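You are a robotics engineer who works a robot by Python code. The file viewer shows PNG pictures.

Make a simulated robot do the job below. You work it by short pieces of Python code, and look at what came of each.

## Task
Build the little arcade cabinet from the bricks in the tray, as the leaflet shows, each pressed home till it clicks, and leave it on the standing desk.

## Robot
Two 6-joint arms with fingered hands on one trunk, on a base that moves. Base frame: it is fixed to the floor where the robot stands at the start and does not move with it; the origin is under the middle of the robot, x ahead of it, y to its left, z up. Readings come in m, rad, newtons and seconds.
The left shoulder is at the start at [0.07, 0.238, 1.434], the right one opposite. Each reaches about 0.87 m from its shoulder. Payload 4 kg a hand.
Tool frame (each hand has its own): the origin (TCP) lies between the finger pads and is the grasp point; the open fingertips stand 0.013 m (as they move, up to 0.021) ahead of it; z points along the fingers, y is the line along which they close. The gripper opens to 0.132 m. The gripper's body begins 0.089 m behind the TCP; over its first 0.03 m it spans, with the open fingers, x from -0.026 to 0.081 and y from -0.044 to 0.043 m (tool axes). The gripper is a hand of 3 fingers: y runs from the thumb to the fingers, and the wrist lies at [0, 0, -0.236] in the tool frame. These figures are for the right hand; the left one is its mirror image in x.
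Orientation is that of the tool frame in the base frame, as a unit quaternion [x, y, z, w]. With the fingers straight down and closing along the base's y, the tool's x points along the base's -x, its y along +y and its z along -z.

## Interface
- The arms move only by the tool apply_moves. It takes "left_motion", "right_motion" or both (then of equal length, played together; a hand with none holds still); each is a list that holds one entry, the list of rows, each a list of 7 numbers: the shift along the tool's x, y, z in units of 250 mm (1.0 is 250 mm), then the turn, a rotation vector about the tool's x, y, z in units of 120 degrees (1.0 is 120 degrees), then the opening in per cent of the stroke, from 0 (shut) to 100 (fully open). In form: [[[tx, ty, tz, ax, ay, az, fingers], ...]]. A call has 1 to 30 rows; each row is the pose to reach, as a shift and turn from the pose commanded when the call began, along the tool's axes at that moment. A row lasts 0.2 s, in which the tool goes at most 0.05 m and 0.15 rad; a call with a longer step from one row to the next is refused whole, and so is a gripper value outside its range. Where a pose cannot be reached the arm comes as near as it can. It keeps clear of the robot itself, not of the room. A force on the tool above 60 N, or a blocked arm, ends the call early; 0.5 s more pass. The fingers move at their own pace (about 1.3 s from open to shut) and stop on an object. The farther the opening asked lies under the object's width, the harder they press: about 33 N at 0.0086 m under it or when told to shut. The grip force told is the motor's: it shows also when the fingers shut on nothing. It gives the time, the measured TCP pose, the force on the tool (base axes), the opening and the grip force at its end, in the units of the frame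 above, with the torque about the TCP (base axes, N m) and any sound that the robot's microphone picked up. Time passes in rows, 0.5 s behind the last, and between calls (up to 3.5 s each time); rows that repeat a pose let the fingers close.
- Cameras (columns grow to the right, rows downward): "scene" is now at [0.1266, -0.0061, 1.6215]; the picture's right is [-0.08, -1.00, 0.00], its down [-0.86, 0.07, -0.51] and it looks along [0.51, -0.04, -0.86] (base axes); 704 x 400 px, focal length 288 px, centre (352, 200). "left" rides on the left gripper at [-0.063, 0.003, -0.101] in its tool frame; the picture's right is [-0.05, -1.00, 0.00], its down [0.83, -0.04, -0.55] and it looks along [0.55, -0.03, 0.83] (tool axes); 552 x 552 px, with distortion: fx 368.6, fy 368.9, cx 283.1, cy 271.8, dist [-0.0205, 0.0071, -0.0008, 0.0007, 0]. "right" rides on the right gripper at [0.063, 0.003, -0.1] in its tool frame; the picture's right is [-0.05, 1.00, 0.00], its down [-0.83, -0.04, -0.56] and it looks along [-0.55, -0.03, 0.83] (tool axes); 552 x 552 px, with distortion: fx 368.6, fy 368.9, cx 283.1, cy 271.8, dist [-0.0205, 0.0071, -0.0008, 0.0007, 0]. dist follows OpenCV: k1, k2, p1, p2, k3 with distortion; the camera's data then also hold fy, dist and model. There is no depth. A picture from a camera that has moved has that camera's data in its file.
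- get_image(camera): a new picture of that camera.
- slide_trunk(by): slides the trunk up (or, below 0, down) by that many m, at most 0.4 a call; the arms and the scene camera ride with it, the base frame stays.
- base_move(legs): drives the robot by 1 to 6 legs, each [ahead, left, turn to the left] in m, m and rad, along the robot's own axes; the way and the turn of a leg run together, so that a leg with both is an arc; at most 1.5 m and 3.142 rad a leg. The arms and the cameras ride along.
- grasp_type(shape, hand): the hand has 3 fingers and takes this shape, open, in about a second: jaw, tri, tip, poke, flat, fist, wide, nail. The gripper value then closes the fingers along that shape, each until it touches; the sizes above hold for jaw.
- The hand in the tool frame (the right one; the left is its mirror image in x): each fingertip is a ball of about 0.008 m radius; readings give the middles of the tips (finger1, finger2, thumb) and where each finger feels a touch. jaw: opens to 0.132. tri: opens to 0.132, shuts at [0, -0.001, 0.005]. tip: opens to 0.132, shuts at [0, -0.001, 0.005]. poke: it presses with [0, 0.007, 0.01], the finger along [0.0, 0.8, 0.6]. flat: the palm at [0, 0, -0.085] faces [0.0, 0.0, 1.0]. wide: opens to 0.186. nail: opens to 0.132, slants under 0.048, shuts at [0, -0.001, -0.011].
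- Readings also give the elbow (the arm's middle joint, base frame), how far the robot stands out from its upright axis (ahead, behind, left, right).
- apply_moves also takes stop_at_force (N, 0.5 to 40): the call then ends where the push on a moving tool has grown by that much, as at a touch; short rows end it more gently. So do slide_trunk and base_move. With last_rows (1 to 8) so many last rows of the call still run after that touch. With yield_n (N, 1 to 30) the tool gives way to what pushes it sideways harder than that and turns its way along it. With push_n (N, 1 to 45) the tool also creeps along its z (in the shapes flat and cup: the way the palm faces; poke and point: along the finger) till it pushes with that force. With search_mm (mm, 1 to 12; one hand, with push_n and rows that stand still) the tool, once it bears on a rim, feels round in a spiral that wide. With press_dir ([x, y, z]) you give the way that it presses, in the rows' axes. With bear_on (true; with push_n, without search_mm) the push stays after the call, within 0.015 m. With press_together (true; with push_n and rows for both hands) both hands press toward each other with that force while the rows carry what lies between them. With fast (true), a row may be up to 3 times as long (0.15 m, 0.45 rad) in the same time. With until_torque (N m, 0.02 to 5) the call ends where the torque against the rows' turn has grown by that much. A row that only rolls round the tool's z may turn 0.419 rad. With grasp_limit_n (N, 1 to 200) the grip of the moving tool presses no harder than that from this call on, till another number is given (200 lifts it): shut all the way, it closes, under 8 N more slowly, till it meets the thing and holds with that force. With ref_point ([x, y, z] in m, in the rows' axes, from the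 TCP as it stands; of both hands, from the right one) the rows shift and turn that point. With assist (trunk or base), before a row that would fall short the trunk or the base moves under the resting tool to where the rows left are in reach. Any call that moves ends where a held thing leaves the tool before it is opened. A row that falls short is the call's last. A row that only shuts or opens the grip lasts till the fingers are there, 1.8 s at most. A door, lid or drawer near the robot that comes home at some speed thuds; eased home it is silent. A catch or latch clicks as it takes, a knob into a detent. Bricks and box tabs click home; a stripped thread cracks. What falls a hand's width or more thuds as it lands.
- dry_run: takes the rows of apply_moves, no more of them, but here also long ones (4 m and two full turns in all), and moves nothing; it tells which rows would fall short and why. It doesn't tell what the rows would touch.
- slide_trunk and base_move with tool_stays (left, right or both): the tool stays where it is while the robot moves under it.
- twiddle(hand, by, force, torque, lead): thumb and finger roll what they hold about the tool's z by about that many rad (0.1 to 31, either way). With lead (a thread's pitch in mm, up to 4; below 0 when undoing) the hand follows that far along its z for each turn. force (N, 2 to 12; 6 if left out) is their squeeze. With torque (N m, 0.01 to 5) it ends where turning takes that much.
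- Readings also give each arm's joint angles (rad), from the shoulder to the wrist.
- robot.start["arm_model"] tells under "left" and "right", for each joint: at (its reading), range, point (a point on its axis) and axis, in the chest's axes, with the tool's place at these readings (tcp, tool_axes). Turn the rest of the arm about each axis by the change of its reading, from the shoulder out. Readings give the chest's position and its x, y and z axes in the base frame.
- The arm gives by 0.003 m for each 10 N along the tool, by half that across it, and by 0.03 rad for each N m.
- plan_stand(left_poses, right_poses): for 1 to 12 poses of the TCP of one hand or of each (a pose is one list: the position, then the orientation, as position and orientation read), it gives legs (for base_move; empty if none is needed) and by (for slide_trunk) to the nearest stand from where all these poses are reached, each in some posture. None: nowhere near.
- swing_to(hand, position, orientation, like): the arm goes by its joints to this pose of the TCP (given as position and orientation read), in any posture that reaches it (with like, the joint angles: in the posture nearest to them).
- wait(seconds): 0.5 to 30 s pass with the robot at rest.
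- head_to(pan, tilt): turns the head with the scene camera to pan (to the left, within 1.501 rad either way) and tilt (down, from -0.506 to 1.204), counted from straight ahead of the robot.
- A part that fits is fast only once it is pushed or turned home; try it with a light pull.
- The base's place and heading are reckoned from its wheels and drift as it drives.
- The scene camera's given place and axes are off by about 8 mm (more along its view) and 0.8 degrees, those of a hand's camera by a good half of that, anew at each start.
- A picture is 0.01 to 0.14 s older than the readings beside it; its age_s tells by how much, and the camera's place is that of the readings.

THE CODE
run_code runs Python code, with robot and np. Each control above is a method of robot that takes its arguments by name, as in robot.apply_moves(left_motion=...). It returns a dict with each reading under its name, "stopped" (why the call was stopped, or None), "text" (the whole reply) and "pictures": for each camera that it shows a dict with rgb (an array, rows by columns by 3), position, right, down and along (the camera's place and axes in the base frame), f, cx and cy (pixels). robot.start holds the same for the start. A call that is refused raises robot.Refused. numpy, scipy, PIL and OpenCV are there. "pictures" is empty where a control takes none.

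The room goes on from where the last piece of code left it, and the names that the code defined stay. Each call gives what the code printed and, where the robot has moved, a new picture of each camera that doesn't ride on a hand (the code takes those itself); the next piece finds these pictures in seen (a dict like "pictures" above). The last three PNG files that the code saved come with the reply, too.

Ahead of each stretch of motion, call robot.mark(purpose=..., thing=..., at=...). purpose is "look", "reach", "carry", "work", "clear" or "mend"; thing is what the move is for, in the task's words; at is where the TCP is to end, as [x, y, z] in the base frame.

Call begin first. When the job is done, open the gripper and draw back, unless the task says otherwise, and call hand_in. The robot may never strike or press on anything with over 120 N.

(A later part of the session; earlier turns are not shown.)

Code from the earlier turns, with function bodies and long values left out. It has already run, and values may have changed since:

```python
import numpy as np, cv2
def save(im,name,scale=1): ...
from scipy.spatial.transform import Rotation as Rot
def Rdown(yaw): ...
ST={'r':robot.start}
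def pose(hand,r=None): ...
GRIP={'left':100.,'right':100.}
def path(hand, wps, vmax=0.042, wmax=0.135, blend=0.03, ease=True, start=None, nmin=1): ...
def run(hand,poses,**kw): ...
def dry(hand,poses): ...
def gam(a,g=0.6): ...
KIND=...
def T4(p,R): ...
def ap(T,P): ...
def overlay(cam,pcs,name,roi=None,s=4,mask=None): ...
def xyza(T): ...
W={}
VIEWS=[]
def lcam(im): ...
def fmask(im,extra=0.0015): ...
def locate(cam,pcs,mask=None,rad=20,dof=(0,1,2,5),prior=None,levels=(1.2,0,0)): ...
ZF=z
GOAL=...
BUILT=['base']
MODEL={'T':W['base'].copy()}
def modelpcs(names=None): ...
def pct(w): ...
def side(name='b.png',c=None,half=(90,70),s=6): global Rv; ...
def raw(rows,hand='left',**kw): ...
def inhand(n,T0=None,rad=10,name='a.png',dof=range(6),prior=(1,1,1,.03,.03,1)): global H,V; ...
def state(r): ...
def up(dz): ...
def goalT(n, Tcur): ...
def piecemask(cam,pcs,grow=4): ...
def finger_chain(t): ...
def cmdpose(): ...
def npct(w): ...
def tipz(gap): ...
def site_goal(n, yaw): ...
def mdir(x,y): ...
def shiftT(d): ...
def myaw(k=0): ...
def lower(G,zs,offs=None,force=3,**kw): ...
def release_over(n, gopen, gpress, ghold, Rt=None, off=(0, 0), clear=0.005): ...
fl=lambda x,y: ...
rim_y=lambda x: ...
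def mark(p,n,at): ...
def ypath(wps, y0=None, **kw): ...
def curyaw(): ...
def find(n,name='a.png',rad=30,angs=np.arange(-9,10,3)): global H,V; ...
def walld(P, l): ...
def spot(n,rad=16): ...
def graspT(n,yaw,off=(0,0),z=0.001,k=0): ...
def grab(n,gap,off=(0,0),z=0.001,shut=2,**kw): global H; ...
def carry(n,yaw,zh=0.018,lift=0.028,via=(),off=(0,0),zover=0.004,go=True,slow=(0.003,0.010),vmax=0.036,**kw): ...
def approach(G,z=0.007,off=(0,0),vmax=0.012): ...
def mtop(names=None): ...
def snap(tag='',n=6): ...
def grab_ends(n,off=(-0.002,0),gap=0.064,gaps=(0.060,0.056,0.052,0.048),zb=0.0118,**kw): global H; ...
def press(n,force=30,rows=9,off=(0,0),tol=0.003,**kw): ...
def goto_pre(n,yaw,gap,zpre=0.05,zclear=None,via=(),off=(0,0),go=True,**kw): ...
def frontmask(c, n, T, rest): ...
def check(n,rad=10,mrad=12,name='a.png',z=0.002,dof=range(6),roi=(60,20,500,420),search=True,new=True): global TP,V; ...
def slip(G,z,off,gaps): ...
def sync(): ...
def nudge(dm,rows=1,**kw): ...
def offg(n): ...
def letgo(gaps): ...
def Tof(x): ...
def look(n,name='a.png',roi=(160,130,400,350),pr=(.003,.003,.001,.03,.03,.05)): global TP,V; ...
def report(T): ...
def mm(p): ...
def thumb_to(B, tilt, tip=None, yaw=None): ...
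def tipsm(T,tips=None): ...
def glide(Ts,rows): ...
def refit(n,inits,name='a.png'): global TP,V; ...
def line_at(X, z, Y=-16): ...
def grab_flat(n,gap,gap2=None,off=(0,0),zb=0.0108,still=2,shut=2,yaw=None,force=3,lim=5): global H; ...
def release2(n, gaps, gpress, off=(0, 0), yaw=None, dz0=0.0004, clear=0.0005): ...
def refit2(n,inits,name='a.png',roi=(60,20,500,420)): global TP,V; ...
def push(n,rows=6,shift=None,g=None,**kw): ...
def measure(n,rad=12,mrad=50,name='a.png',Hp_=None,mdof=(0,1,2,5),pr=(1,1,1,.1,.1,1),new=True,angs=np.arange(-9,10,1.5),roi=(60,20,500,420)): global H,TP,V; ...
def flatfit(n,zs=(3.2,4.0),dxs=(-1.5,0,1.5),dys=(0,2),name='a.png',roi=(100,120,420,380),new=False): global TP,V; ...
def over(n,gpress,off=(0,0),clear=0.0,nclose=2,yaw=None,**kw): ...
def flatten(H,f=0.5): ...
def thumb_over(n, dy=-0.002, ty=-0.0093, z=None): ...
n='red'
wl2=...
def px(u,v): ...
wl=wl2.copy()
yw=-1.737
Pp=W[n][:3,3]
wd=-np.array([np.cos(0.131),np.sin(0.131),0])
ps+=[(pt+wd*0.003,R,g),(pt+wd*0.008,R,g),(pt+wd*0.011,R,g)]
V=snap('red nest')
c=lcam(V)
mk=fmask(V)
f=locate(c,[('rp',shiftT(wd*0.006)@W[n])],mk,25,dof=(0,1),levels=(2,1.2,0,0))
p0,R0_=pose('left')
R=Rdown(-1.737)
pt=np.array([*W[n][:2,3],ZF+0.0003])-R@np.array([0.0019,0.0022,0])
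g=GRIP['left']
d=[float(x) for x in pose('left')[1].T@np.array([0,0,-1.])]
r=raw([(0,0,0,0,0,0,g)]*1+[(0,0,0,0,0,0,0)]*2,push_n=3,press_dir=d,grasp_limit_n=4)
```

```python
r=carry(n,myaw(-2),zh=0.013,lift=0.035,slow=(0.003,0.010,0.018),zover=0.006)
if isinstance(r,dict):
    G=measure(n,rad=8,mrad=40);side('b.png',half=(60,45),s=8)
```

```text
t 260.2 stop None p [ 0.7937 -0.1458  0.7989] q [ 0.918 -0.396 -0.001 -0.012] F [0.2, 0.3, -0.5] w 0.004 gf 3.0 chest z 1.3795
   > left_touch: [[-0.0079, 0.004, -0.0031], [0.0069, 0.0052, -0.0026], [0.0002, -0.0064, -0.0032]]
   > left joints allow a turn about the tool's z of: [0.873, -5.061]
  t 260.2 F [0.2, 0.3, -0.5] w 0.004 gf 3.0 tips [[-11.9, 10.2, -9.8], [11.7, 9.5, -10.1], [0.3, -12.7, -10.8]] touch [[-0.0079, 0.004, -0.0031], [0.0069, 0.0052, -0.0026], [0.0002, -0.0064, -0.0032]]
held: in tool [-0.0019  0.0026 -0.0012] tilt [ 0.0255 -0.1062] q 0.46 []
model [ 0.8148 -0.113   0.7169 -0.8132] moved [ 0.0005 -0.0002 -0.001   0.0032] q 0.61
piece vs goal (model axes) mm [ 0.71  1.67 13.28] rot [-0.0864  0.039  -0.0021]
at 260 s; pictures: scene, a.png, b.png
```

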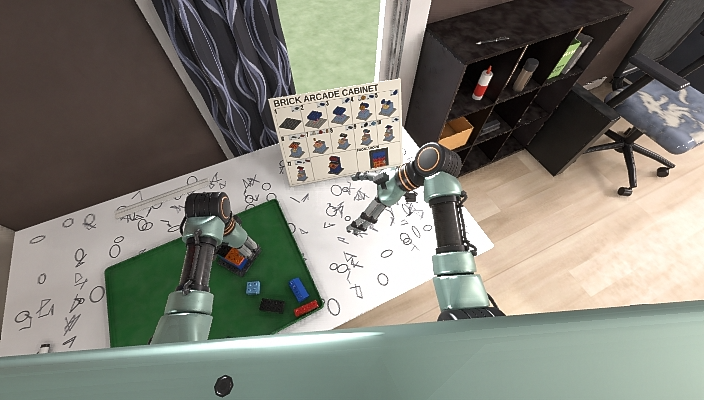

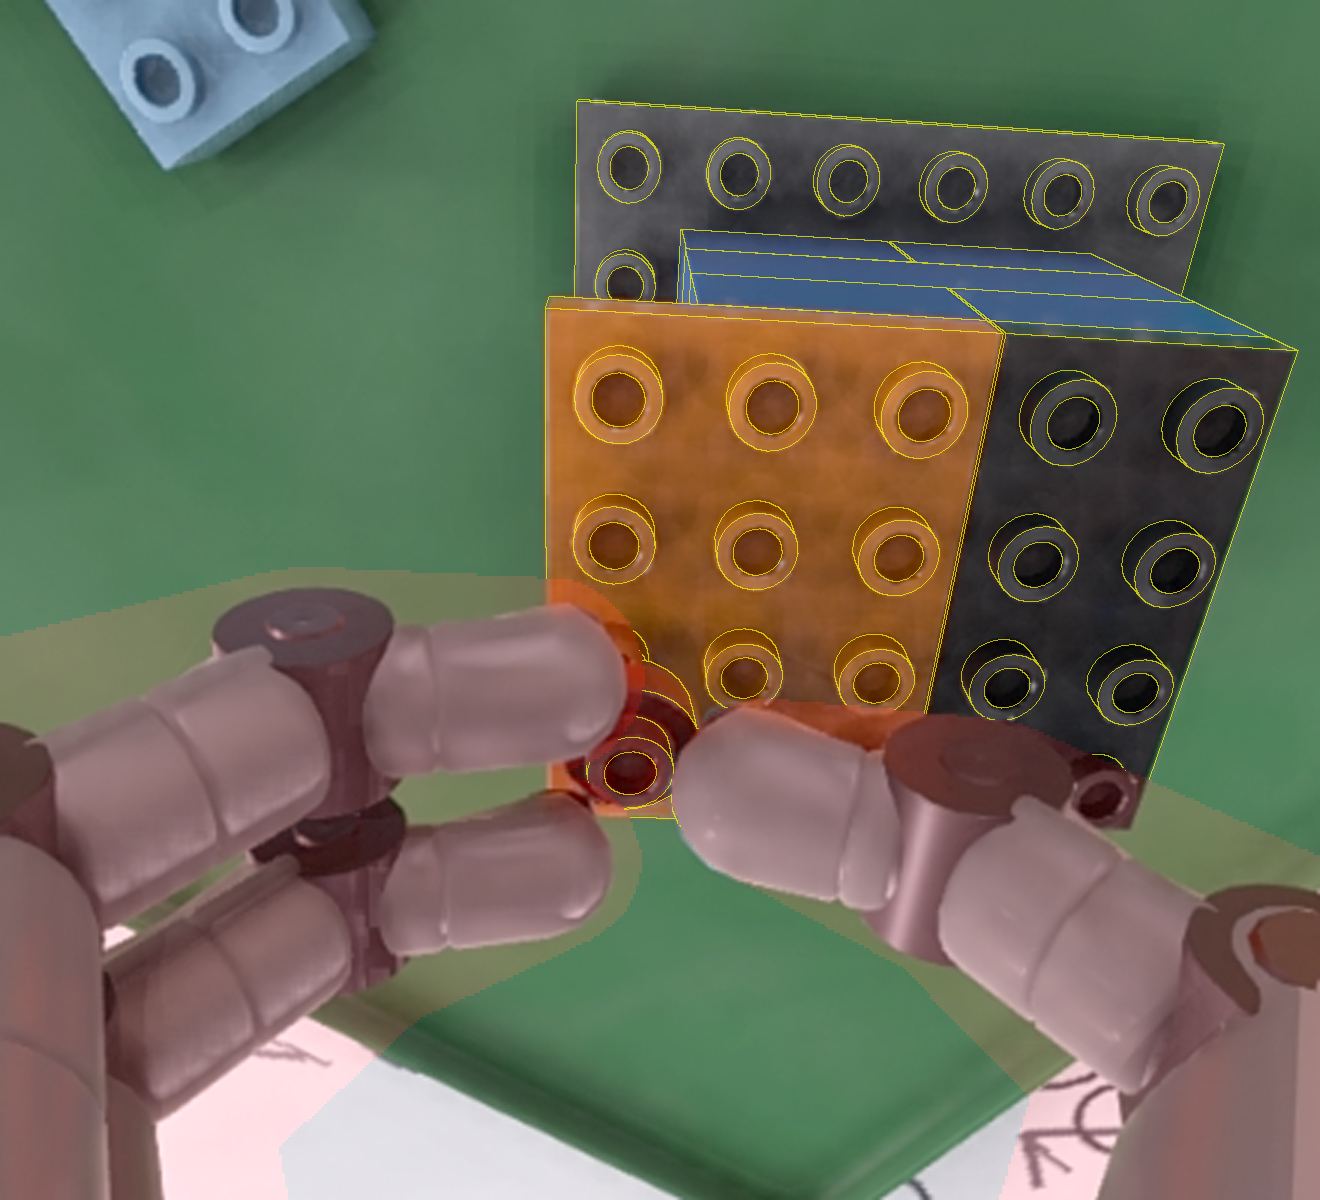

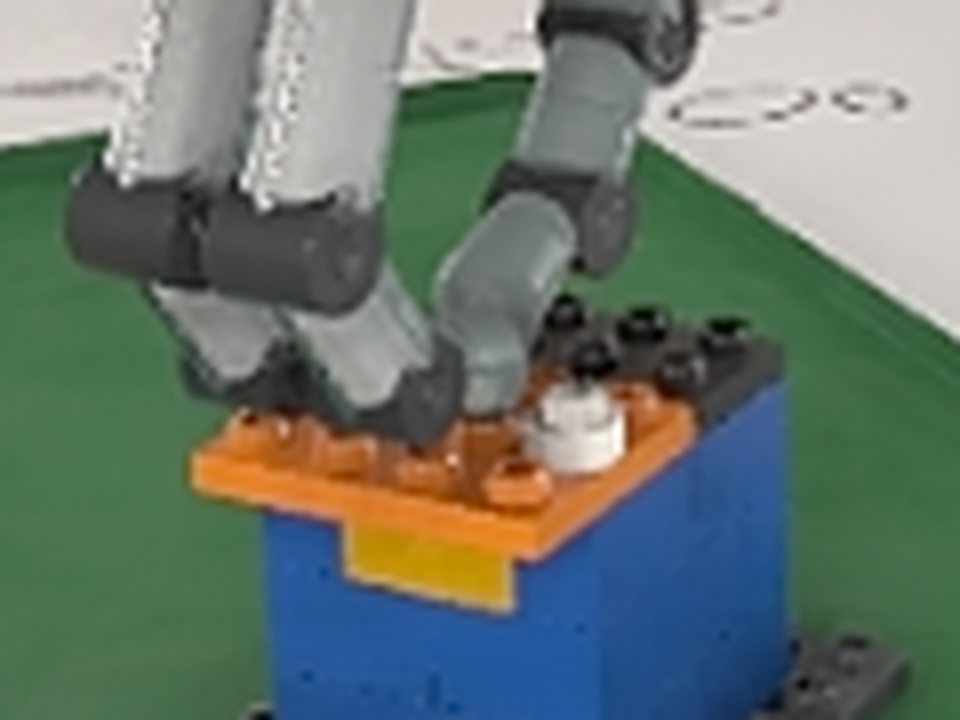

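```python
V=snap('red hover',12);c=lcam(V);mk=fmask(V,0.0005)
H0=T4([0.0,0.002,0.0005],np.diag([-1.,1,-1]))
for pr in ([.0005,.002,.001,.02,.02,1],[.0005,.002,.002,.1,.1,1]):
    f=locate(c,[('rp',V['tool']@H0)],mk,0,dof=(0,1,2,3,4),prior=pr,levels=(1,0,0));Hh=np.linalg.inv(V['tool'])@f['T'];print(Hh[:3,3],Hh[:2,2],f['q'])
a1=overlay(c,[('rp',f['T'])],None,roi=(235,215,315,305),s=8)
a0=cv2.resize(gam(V['rgb'][215:305,235:315],0.5),None,fx=8,fy=8,interpolation=cv2.INTER_CUBIC)
Vp=VIEWS[-3];a2=cv2.resize(gam(Vp['rgb'][215:305,235:315],0.5),None,fx=8,fy=8,interpolation=cv2.INTER_CUBIC);print(Vp['tag'])
save(np.hstack([a2,a0,a1]),'a.png')
```

```text
[-0.0008  0.0017  0.0006] [ 0.0236 -0.0059] 0.28534514
[-0.0005  0.0023  0.001 ] [ 0.0254 -0.0742] 0.2885127
red
at 260 s; pictures: a.png
```

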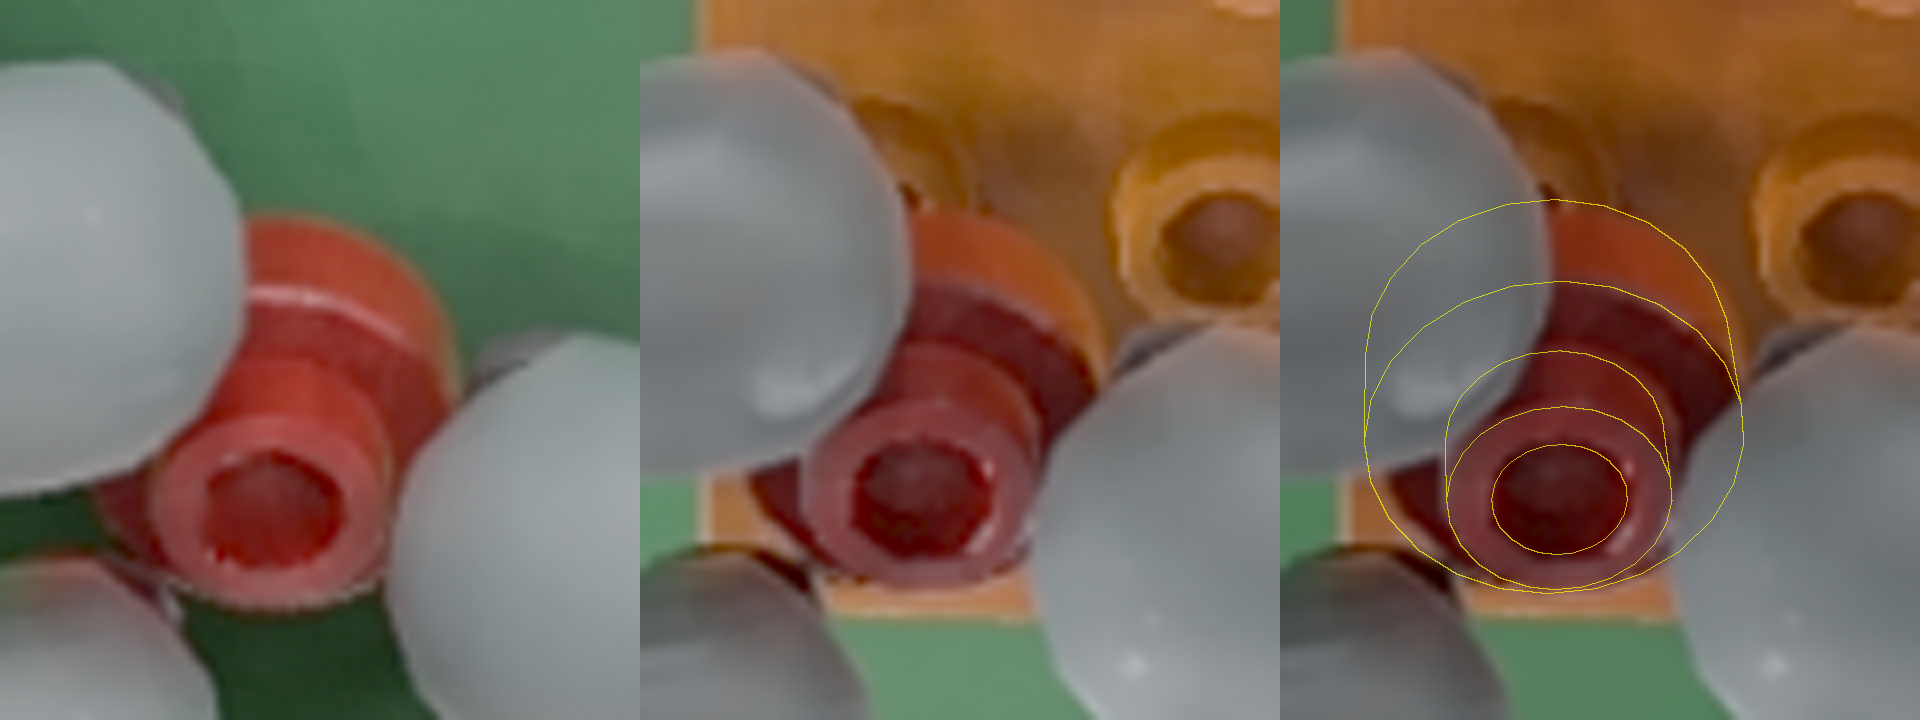

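```python
H=T4([-0.0003,0.0019,0.0010],Rot.from_rotvec([-0.03,0,0]).as_matrix()@np.diag([-1.,1,-1]));print(H[:3,2])
TP=V['tool']@H;print(offg(n))
G=site_goal(n,myaw(-2));mark('carry',n,(G@np.linalg.inv(H))[:3,3])
r=lower(G,[0.008,0.0055,0.004,0.003,0.0022],force=2)
TP=T4(*pose('left'))@H
V=snap('red set',10);c=lcam(V);mk=fmask(V,0.0005)
g=locate(c,modelpcs(),fmask(V)&piecemask(c,[('rp',TP)],8),14,prior=[.003,.003,.0015,1,1,.03],levels=(2,1.2,0,0));MODEL['T']=g['D']@MODEL['T'];print(xyza(MODEL['T']))
f=locate(c,[('rp',V['tool']@H)],mk,0,dof=(0,1,2,3,4),prior=[.0007,.002,.001,.05,.05,1],levels=(1,0,0));TP=f['T'];Hh=np.linalg.inv(V['tool'])@TP;print(Hh[:3,3],Hh[:2,2],f['q'],offg(n))
Gm=GOAL[n];print(tipsm(V['tool']))
a1=overlay(c,modelpcs()+[('rp',TP)],None,roi=(215,190,335,320),s=6);a0=cv2.resize(gam(V['rgb'][190:320,215:335],0.5),None,fx=6,fy=6,interpolation=cv2.INTER_CUBIC);save(np.hstack([a0,a1]),'a.png');side('b.png',half=(60,45),s=8)
```

```text
[ 0.     -0.03   -0.9996]
[ 2.3047  2.4402 11.0641]
t 262.2 stop stopped in row 5 (left hand): the force on the tool changed by as much as was asked; the commanded pose now lies on the row's line, as far along as the tool got p [ 0.7915 -0.146   0.7912] q [ 0.919 -0.395  0.009 -0.012] F [0.0, -0.9, 1.1] w 0.0045 gf 2.6 chest z 1.3795
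   > left_touch: [[-0.0066, 0.0033, -0.0036], [0.0069, 0.0052, -0.0031], [-0.0002, -0.0071, -0.0034]]
   > left joints allow a turn about the tool's z of: [0.873, -5.061]
   > stopped in row 5 (left hand): the force on the tool changed by as much as was asked; the commanded pose now lies on the row's line, as far along as the tool got
  t 262.2 F [0.0, -0.9, 1.1] w 0.0045 gf 2.6 tips [[-11.9, 10.2, -9.8], [11.6, 10.0, -10.8], [0.3, -12.7, -10.8]] touch [[-0.0066, 0.0033, -0.0036], [0.0069, 0.0052, -0.0031], [-0.0002, -0.0071, -0.0034]]
[ 0.8147 -0.1126  0.7175 -0.8211]
[-0.      0.0023  0.0008] [-0.0286 -0.0698] 0.18624765 [ 0.0726 -0.4547  3.4867]
[[-3.8, -48.8, 13.8], [19.7, -48.4, 14.9], [8.3, -25.8, 15.5]]
at 262 s; pictures: scene, a.png, b.png
```

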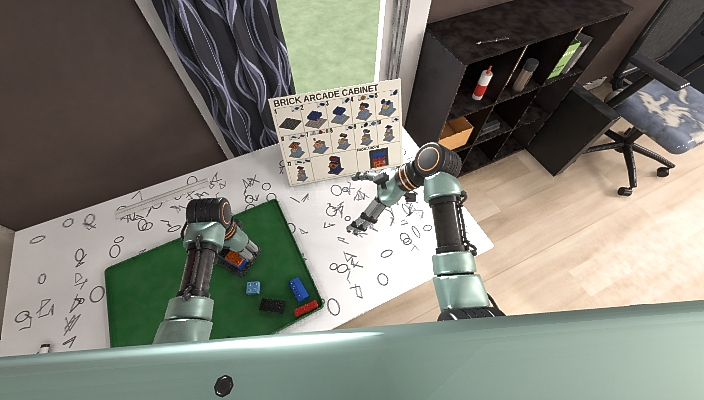

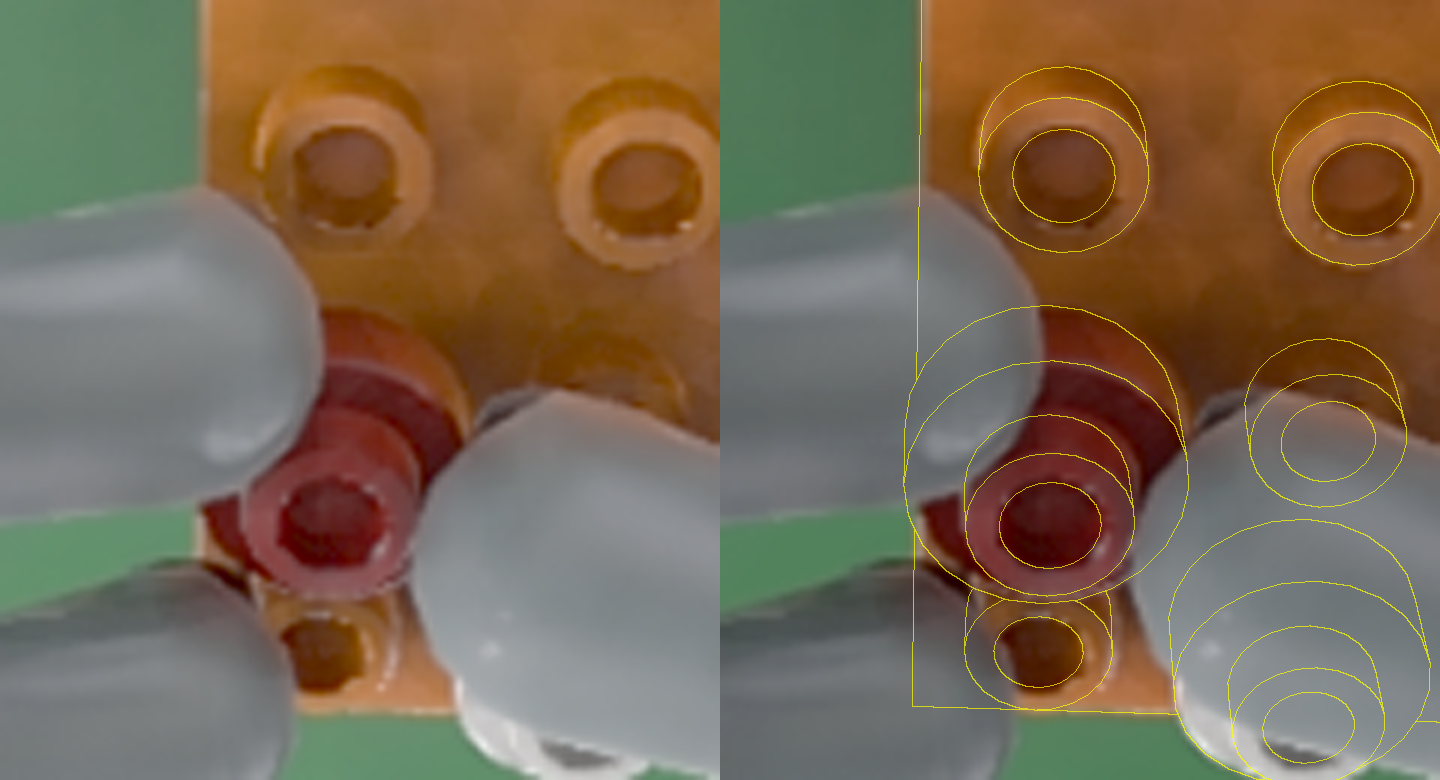

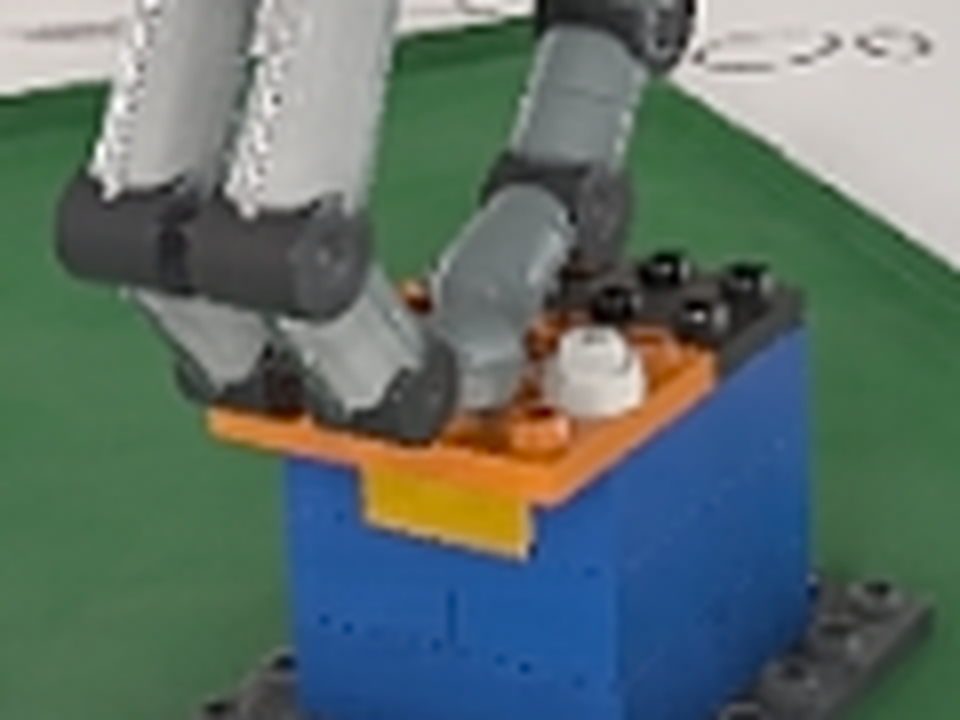

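```python
mark('work',n,pose('left')[0]-[0,0,0.004])
r=push(9,rows=6);print('click' in r['text'])
def lookr(n,T0=None,pr=(.0007,.001,.002,.05,.05,1),roi=(215,190,335,320)):
    global V,TP
    V=snap(n,10);c=lcam(V);mk=fmask(V,0.0005);k=KIND[n]
    g=locate(c,modelpcs([b for b in BUILT if b!=n]),fmask(V)&piecemask(c,[(k,TP)],8),14,prior=[.003,.003,.0015,1,1,.03],levels=(2,1.2,0,0));MODEL['T']=g['D']@MODEL['T'];print(xyza(MODEL['T']),g['q'])
    G=goalT(n,TP);res=[]
    for z in (0,0.0015,0.003):
        f=locate(c,[(k,up(z)@G)],mk,0,dof=(0,1,2,3,4),prior=list(pr),levels=(1,0,0));res.append(f);TP=f['T'];print(z,round(float(f['q']),3),offg(n))
    TP=max(res,key=lambda f:f['q'])['T'];print(tipsm(V['tool']))
    x0,y0,x1,y1=roi
    a1=overlay(c,modelpcs()+[(k,TP)],None,roi=roi,s=6);a0=cv2.resize(gam(V['rgb'][y0:y1,x0:x1],0.5),None,fx=6,fy=6,interpolation=cv2.INTER_CUBIC);save(np.hstack([a0,a1]),'a.png')
lookr(n);side('b.png',half=(60,45),s=8)
```

```text
t 263.7 stop None p [ 0.791  -0.1464  0.7861] q [ 0.918 -0.396  0.01  -0.013] F [-1.2, -0.1, 8.6] w 0.006 gf 3.4 chest z 1.3788
   > left_mean force: [-1.01, -0.61, 4.95]
   > left_touch: [[-0.0073, 0.004, -0.0037], [0.0071, 0.0056, -0.0042], [-0.0002, -0.0065, -0.0046]]
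   > right_mean force: [-0.04, -0.11, -0.31]
   > left joints allow a turn about the tool's z of: [0.873, -5.061]
   > heard: click
   tips [[-0.0115, 0.0098, -0.0102], [0.0116, 0.01, -0.0108], [0.0002, -0.0137, -0.0126]]
  t 263.7 F [-1.2, -0.1, 8.6] w 0.006 gf 3.4 tips [[-11.5, 9.8, -10.2], [11.6, 10.0, -10.8], [0.2, -13.7, -12.6]] touch [[-0.0073, 0.004, -0.0037], [0.0071, 0.0056, -0.0042], [-0.0002, -0.0065, -0.0046]]
True
[ 0.8158 -0.1136  0.7175 -0.8222] 0.59535205
0 0.233 [-0.4421 -0.5006  1.5669]
0.0015 0.241 [-0.3437 -0.587   1.5272]
0.003 0.15 [ 0.3544 -0.3378  3.3452]
[[-3.2, -48.2, 9.8], [19.9, -48.3, 10.5], [8.3, -24.8, 13.0]]
at 264 s; pictures: scene, a.png, b.png
```

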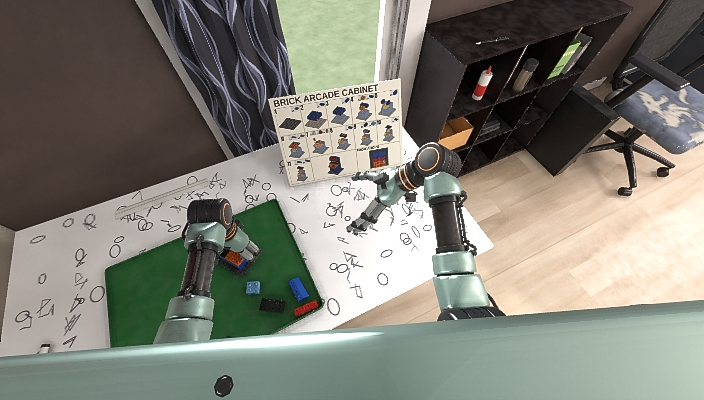

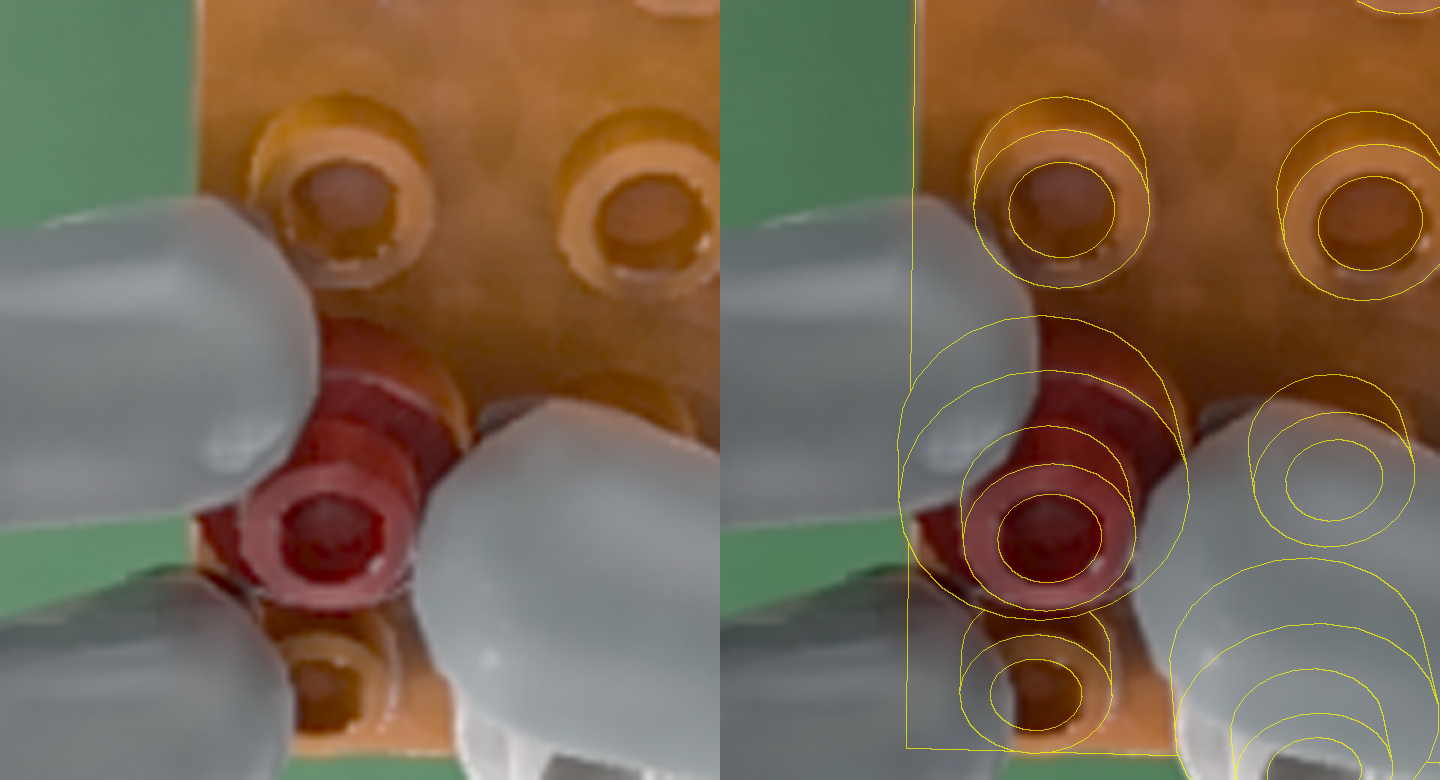

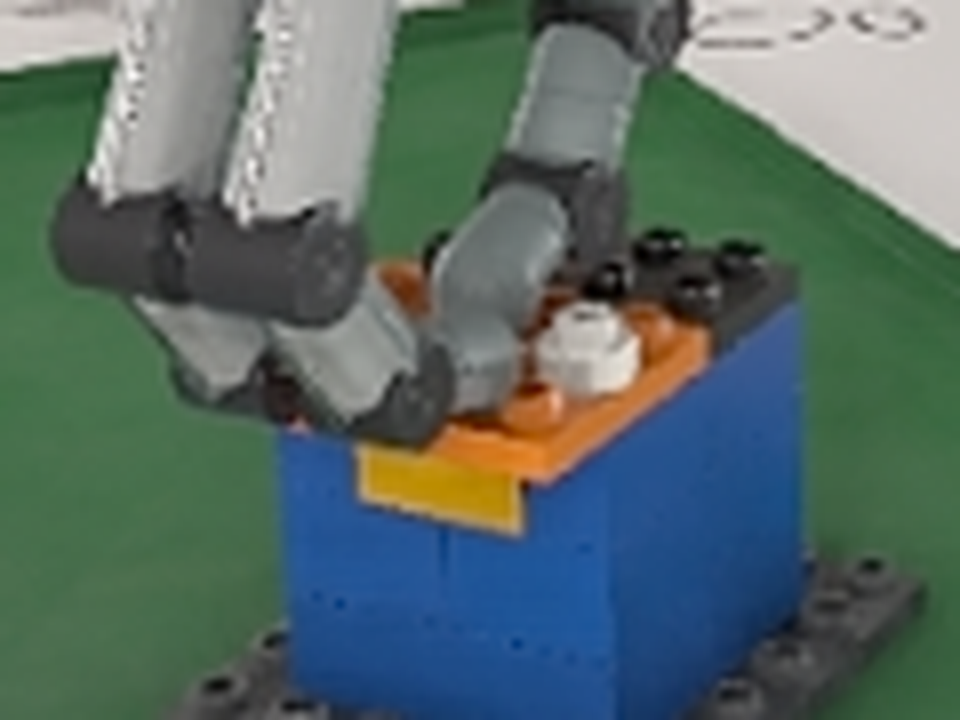

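```python
BUILT.append('red')
def leave(nold,gaps,n,yaw,gap,zpre=0.05,zc=None,via=(),off=(0,0),go=True,rise=0.0008):
    # let go of a seated piece, rise straight clear of the model, and go on to hover over the next one
    p0,R0_=sync();y0=curyaw();Rl=Rdown(y0);a=xyza(W[n]);pre=np.array([a[0]+off[0],a[1]+off[1],ZF+zpre])
    zc=mtop()+0.008 if zc is None else zc
    ps=[(p0+[0,0,rise*(i+1)/len(gaps)+max(0,tipz(w)-tipz(gaps[0]))],R0_,pct(w)) for i,w in enumerate(gaps)];g0=pct(gaps[-1])
    z1=ps[-1][0][2]+0.005;ps.append((np.array([*p0[:2],z1]),R0_,g0))
    d=(pre-p0)[:2];L=np.linalg.norm(d);u=d/L;zt=max(zc+0.008+(tipz(gap)+0.011)*0.5,pre[2])
    wps=[(np.array([*p0[:2],max(zc+0.003,z1+0.004)]),y0,g0),(np.array([*(p0[:2]+u*min(0.03,L/3)),zt]),y0+(yaw-y0)*0.1,g0)]
    if zt>pre[2]+0.008 and L>0.12 and not len(via): wps.append((np.array([*(p0[:2]+u*0.11),zt]),y0+(yaw-y0)*0.11/L,g0+(pct(gap)-g0)*0.45))
    wps+=list(via)+[(pre,yaw,pct(gap))]
    out=[(np.array(pb),Rdown(yb),gb_) for pb,yb,gb_ in wps];GRIP['left']=g0
    ps+=path('left',out,start=ps[-1][:2],blend=0.007,vmax=0.038)
    t=dry('left',ps[:30])
    if 'short' in t or len(ps)>30 or not go: print(len(ps),t);return ps
    mark('reach',n,pre);r=run('left',ps);state(r);return r
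n='yel'
r=leave('red',(0.010,0.014),n,-2.66,0.020,zpre=0.045)
if isinstance(r,dict):
    find(n);print('wall',walld(W[n][:3,3],wl));save(gam(V['rgb'],0.8),'b.png',2)
```

```text
commanded - measured [-0.0032 -0.0001 -0.0043]
t 268.1 stop None p [0.5307 0.194  0.7647] q [ 0.971  0.24  -0.003  0.   ] F [-0.2, -0.7, -0.5] w 0.0194 gf 0.1 chest z 1.3793
   > left joints allow a turn about the tool's z of: [2.269, -3.665]
  t 268.1 F [-0.2, -0.7, -0.5] w 0.0194 gf 0.1 tips [[-12.1, 17.7, -10.7], [11.7, 18.1, -10.7], [-0.3, -19.1, -11.5]] touch None
yel [ 0.5337  0.1949  0.7169 -1.5193] was [ 0.5331  0.1955  0.7167 -1.5193] q 0.48 sig [0.0002 0.0001 0.0003]
wall 0.027691304249824626
at 268 s; pictures: scene, a.png, b.png
```

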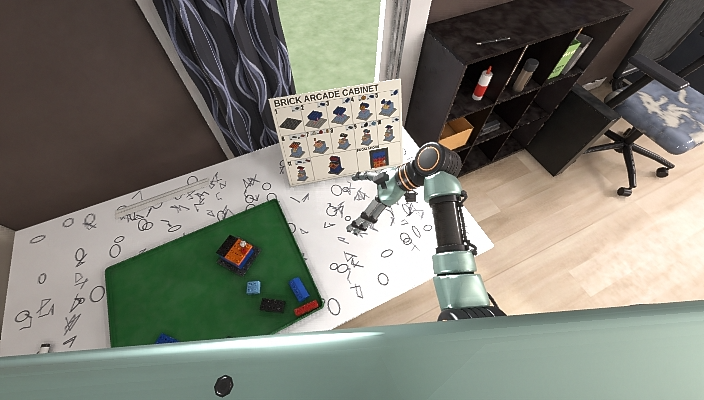

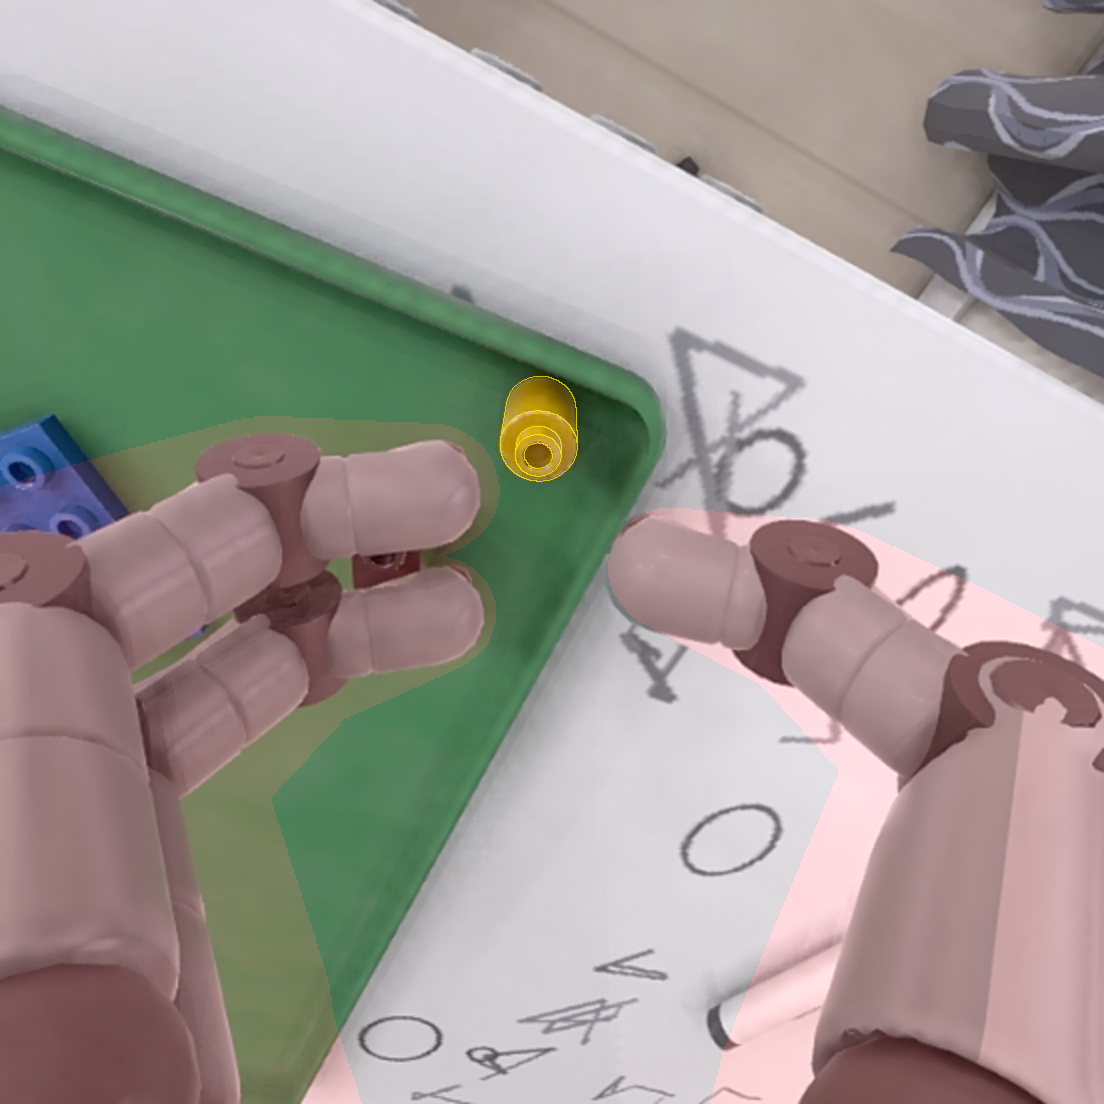

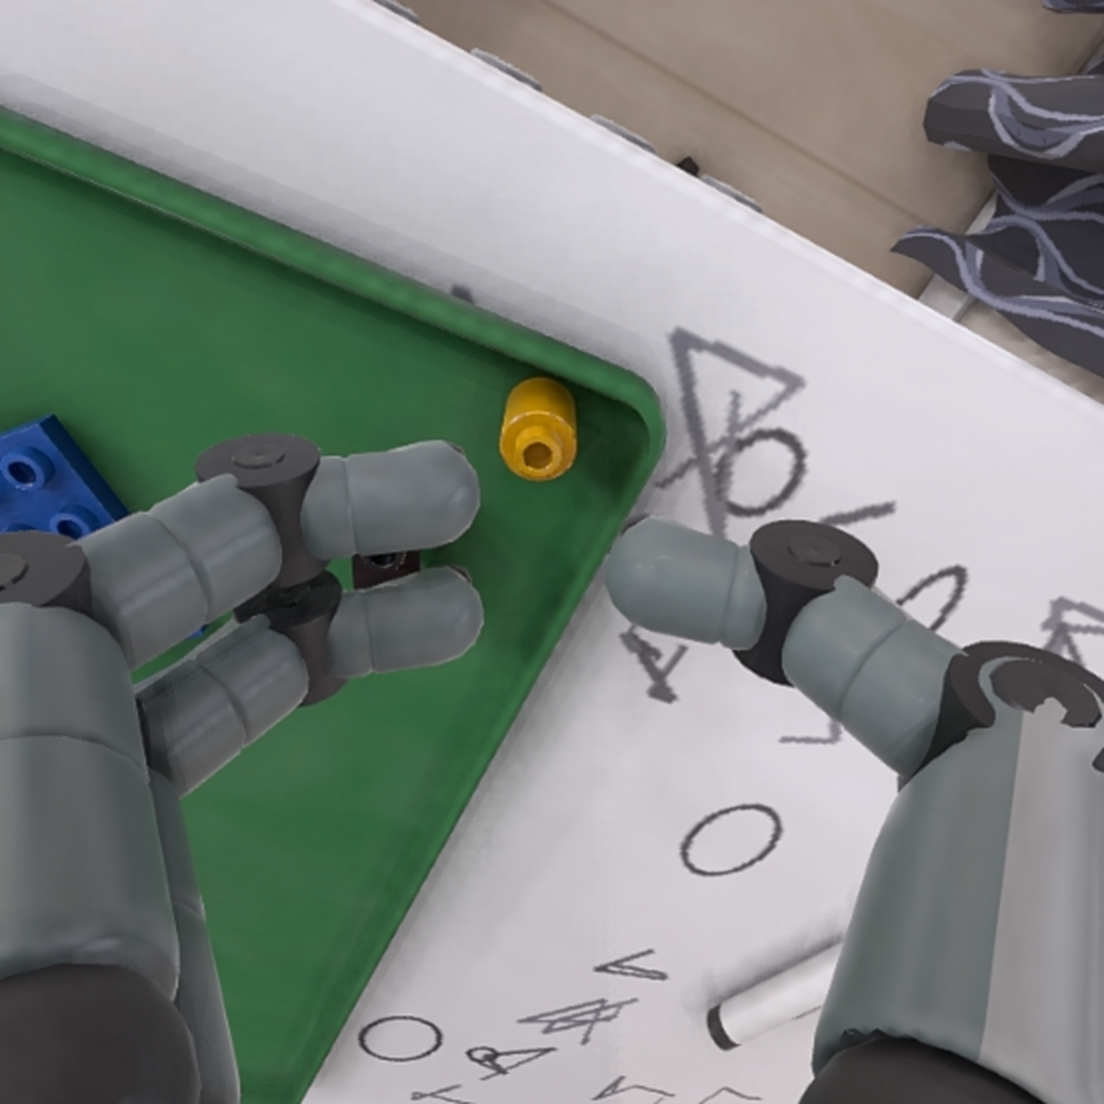

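```python
c=lcam(V)
Pf=c.onz(np.array([(0,147),(300,272),(500,355),(620,402)])/2-0.25,ZF+0.010);Po=c.onz(np.array([(0,105),(300,228),(600,358)])/2-0.25,ZF+0.008)
wf=np.array([Pf[-1],Pf[0]]);print(Pf,walld(Pf,wf),walld(Po,wf),walld(W[n][:3,3],wf))
def boxd(P,T,hx,hy,h):
    q=ap(np.linalg.inv(T),P);d=np.abs(q-[0,0,h/2])-[hx,hy,h/2];return np.linalg.norm(np.maximum(d,0),axis=-1)+np.minimum(d.max(-1),0)
def chainpts(tips):
    out=[]
    for t in tips:
        ch=finger_chain(t);out.append([(ch[i]+(ch[i+1]-ch[i])*u,r0+(r1-r0)*u) for i,(r0,r1) in enumerate(((.008,.0095),(.0095,.011))) for u in np.linspace(0,1,6)])
    return out
for hb in (0.0165,0.018):
  for yw in (-2.66,-2.8,-2.9,-3.0,-3.1):
    R=Rdown(yw);p=np.array([*W[n][:2,3],ZF+hb-0.011])-R@np.array([0,0.0017,0]);res=[]
    for gap in (0.017,0.010):
        tips=[[-0.012,gap/2+0.008,-0.0107],[0.012,gap/2+0.008,-0.0107],[0,-gap/2-0.0093,-0.0115]]
        m=[1,1,1]
        for f in chainpts(tips):
            for q,rr in f:
                Q=p+R@q;z=max(Q[2]-ZF-0.010,0)
                m[0]=min(m[0],np.hypot(max(walld(Q,wf),0),z)-rr);m[1]=min(m[1],np.hypot(max(walld(Q,wl)-0.005,0),z)-rr);m[2]=min(m[2],boxd(Q,W['k12b'],0.016,0.008,0.0215)-rr)
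        res.append(np.round(np.array(m)*1000,1))
    print(hb,yw,res)
```

```text
[[0.5359 0.0868 0.7267]
 [0.5292 0.1397 0.7267]
 [0.5241 0.1803 0.7267]
 [0.5201 0.2067 0.7267]] [0.     0.0003 0.0005 0.    ] [-0.0063 -0.0069 -0.0064] 0.011968083957503414
0.0165 -2.66 [array([ 0.5,  0.3, -3.3]), array([-0.3,  1.3, -3. ])]
0.0165 -2.8 [array([-1. , -0.1,  0.8]), array([-1.3,  1. ,  0.5])]
0.0165 -2.9 [array([-1.6, -0.3,  3. ]), array([-1.7,  0.9,  2.7])]
0.0165 -3.0 [array([-1.8, -0.3,  5. ]), array([-1.8,  0.9,  4.8])]
0.0165 -3.1 [array([-1.8, -0.3,  6.6]), array([-1.8,  0.9,  6.4])]
0.018 -2.66 [array([ 1.6,  1.6, -2.8]), array([ 1. ,  2.7, -2.6])]
0.018 -2.8 [array([0.4, 1.2, 0.8]), array([0.1, 2.5, 0.7])]
0.018 -2.9 [array([-0.1,  1.1,  3. ]), array([-0.2,  2.4,  2.7])]
0.018 -3.0 [array([-0.3,  1.1,  5. ]), array([-0.3,  2.4,  4.8])]
0.018 -3.1 [array([-0.3,  1.1,  6.6]), array([-0.3,  2.4,  6.4])]
at 268 s; pictures: none, as the robot has not moved
```

```python
p0,R0_=sync();R=Rdown(-2.93);pt=np.array([*W[n][:2,3],ZF+0.0088])-R@np.array([0,0.0022,0]);g=pct(0.018)
ps=path('left',[(pt+[0,0,0.018],R,g),(pt,R,g)],vmax=0.018,blend=0.006)+[(pt,R,0)]
mark('reach',n,pt);r=run('left',ps,grasp_limit_n=4);state(r)
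T=inhand(n,dof=(0,1,2,3,4),rad=14)
```

```text
t 270.8 stop None p [0.533  0.195  0.7238] q [ 0.994  0.106  0.002 -0.002] F [-0.3, 0.9, 0.7] w 0.0077 gf 2.7 chest z 1.3793
   > left_touch: [[-0.0068, 0.0071, -0.0088], [0.0062, 0.0078, -0.0111], [0.0, -0.0057, -0.0124]]
   > left joints allow a turn about the tool's z of: [1.745, -4.189]
  t 270.8 F [-0.3, 0.9, 0.7] w 0.0077 gf 2.7 tips [[-12.0, 11.1, -10.3], [12.4, 11.4, -10.8], [0.1, -14.1, -11.5]] touch [[-0.0068, 0.0071, -0.0088], [0.0062, 0.0078, -0.0111], [0.0, -0.0057, -0.0124]]
in tool [-0.0015  0.0024  0.0047] tilt [-0.0274  0.0041] yaw 1.4103 world [ 0.5315  0.1947  0.719  -1.5191] q 0.33
at 271 s; pictures: scene, a.png
```

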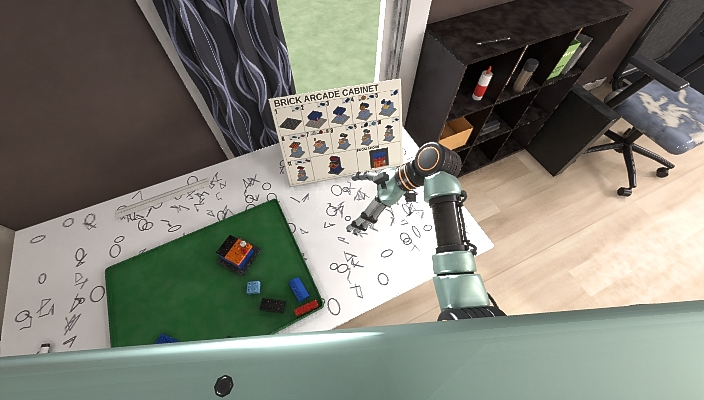

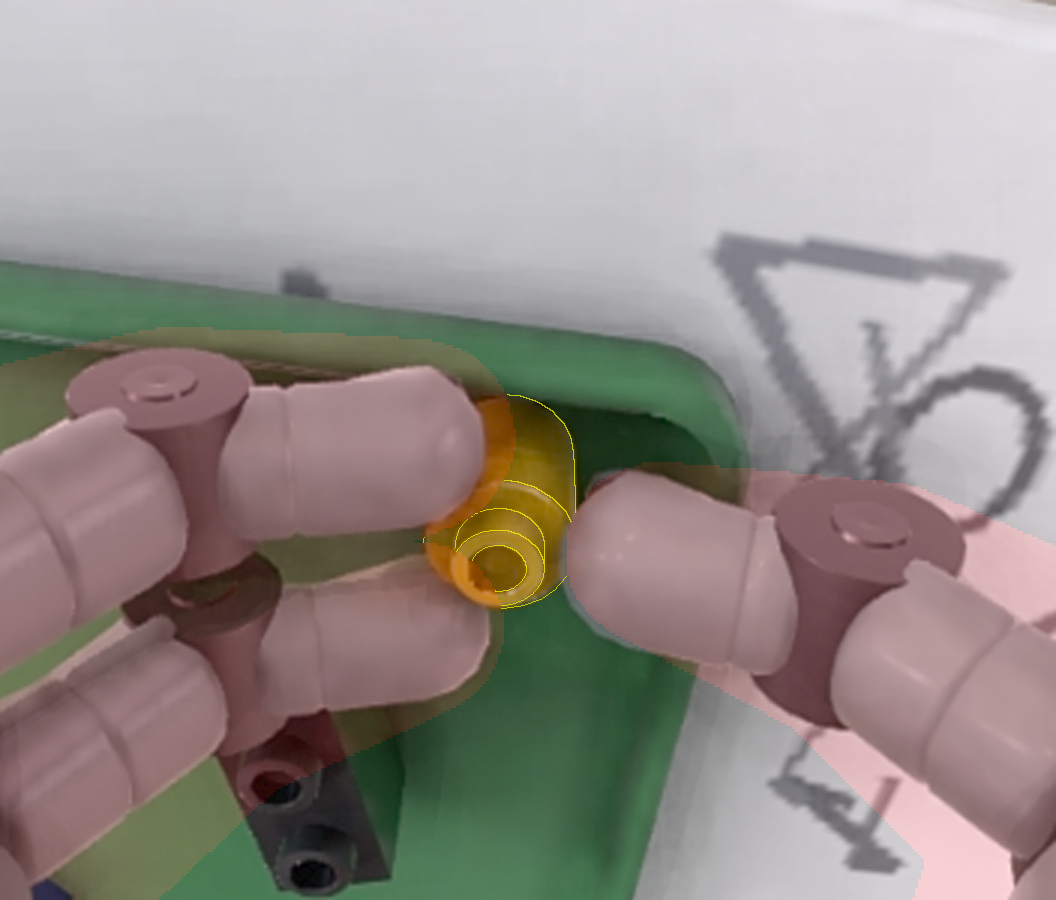

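```python
f=locate(lcam(V),[('rb',W[n])],fmask(V),8,dof=(0,1,3,4),prior=[.002,.002,1,.02,.02,1],levels=(1.2,0,0));H=np.linalg.inv(V['tool'])@f['T'];print(H[:3,3],H[:2,2],f['q'])
r=carry(n,myaw(-1),zh=0.012,lift=0.035,slow=(0.003,0.011),zover=0.006)
if isinstance(r,dict):
    G=measure(n,rad=8,mrad=40,pr=(.001,.002,.001,.05,.05,1));side('b.png',half=(60,45),s=8)
```

```text
[-0.      0.0022  0.0068] [-0.0276  0.0123] 0.33917743
17 left hand would fall short: row 5, 6 (row 5: joint 1 at its end (1 is at the shoulder); short by 0.023 m and 0.017 rad; another posture of the arm reaches the last pose; with assist the robot looks for a place from which the rows are in reach)
left fingertips at the last pose, as now bent (base frame): [[0.781, -0.129, 0.82], [0.797, -0.112, 0.819], [0.772, -0.102, 0.82]] [ 0.7805 -0.1105  0.8066] -2.392954903599908
at 271 s; pictures: scene
```

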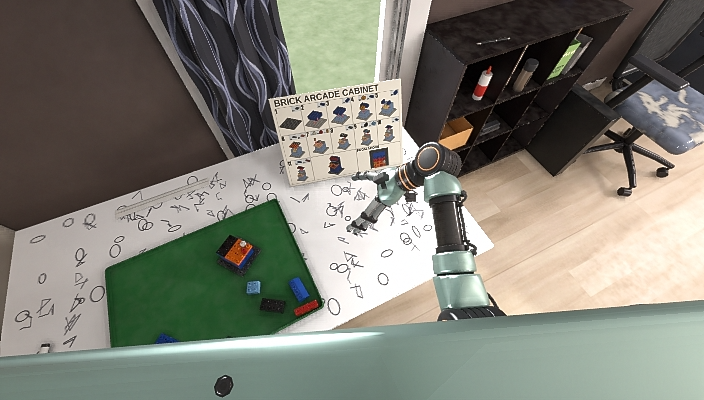

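```python
p0=pose('left')[0];pt=np.array([0.7805,-0.1105,0.8126])
via=[(np.array([*(p0+(pt-p0)*0.25)[:2],0.768])+[0.015,0.012,0],-2.8),(np.array([*(p0+(pt-p0)*0.72)[:2],0.812]),-2.5)]
r=carry(n,myaw(-1),zh=0.012,lift=0.03,slow=(0.003,0.011),zover=0.006,via=via)
if isinstance(r,dict):
    G=measure(n,rad=8,mrad=40,pr=(.001,.002,.001,.05,.05,1));side('b.png',half=(60,45),s=8)
```

```text
t 274.7 stop None p [ 0.7821 -0.1138  0.8078] q [ 0.931  0.364 -0.011  0.014] F [0.2, 0.2, 1.5] w 0.0067 gf 3.7 chest z 1.3788
   > left_touch: [[-0.0069, 0.0063, -0.0088], [0.0058, 0.0065, -0.0087], [0.0002, -0.0061, -0.0106]]
   > left joints allow a turn about the tool's z of: [2.443, -3.491]
  t 274.7 F [0.2, 0.2, 1.5] w 0.0067 gf 3.7 tips [[-12.4, 10.4, -10.8], [12.0, 10.5, -10.8], [0.5, -13.3, -12.7]] touch [[-0.0069, 0.0063, -0.0088], [0.0058, 0.0065, -0.0087], [0.0002, -0.0061, -0.0106]]
held: in tool [-0.0001  0.0014  0.0065] tilt [-0.0464  0.0412] q 0.35 []
model [ 0.8162 -0.1097  0.7169 -0.8117] moved [ 0.0004  0.0038 -0.0006  0.0105] q 0.58
piece vs goal (model axes) mm [ 1.18 -1.42 15.82] rot [ 0.014   0.0231 -0.0001]
at 275 s; pictures: scene, a.png, b.png
```

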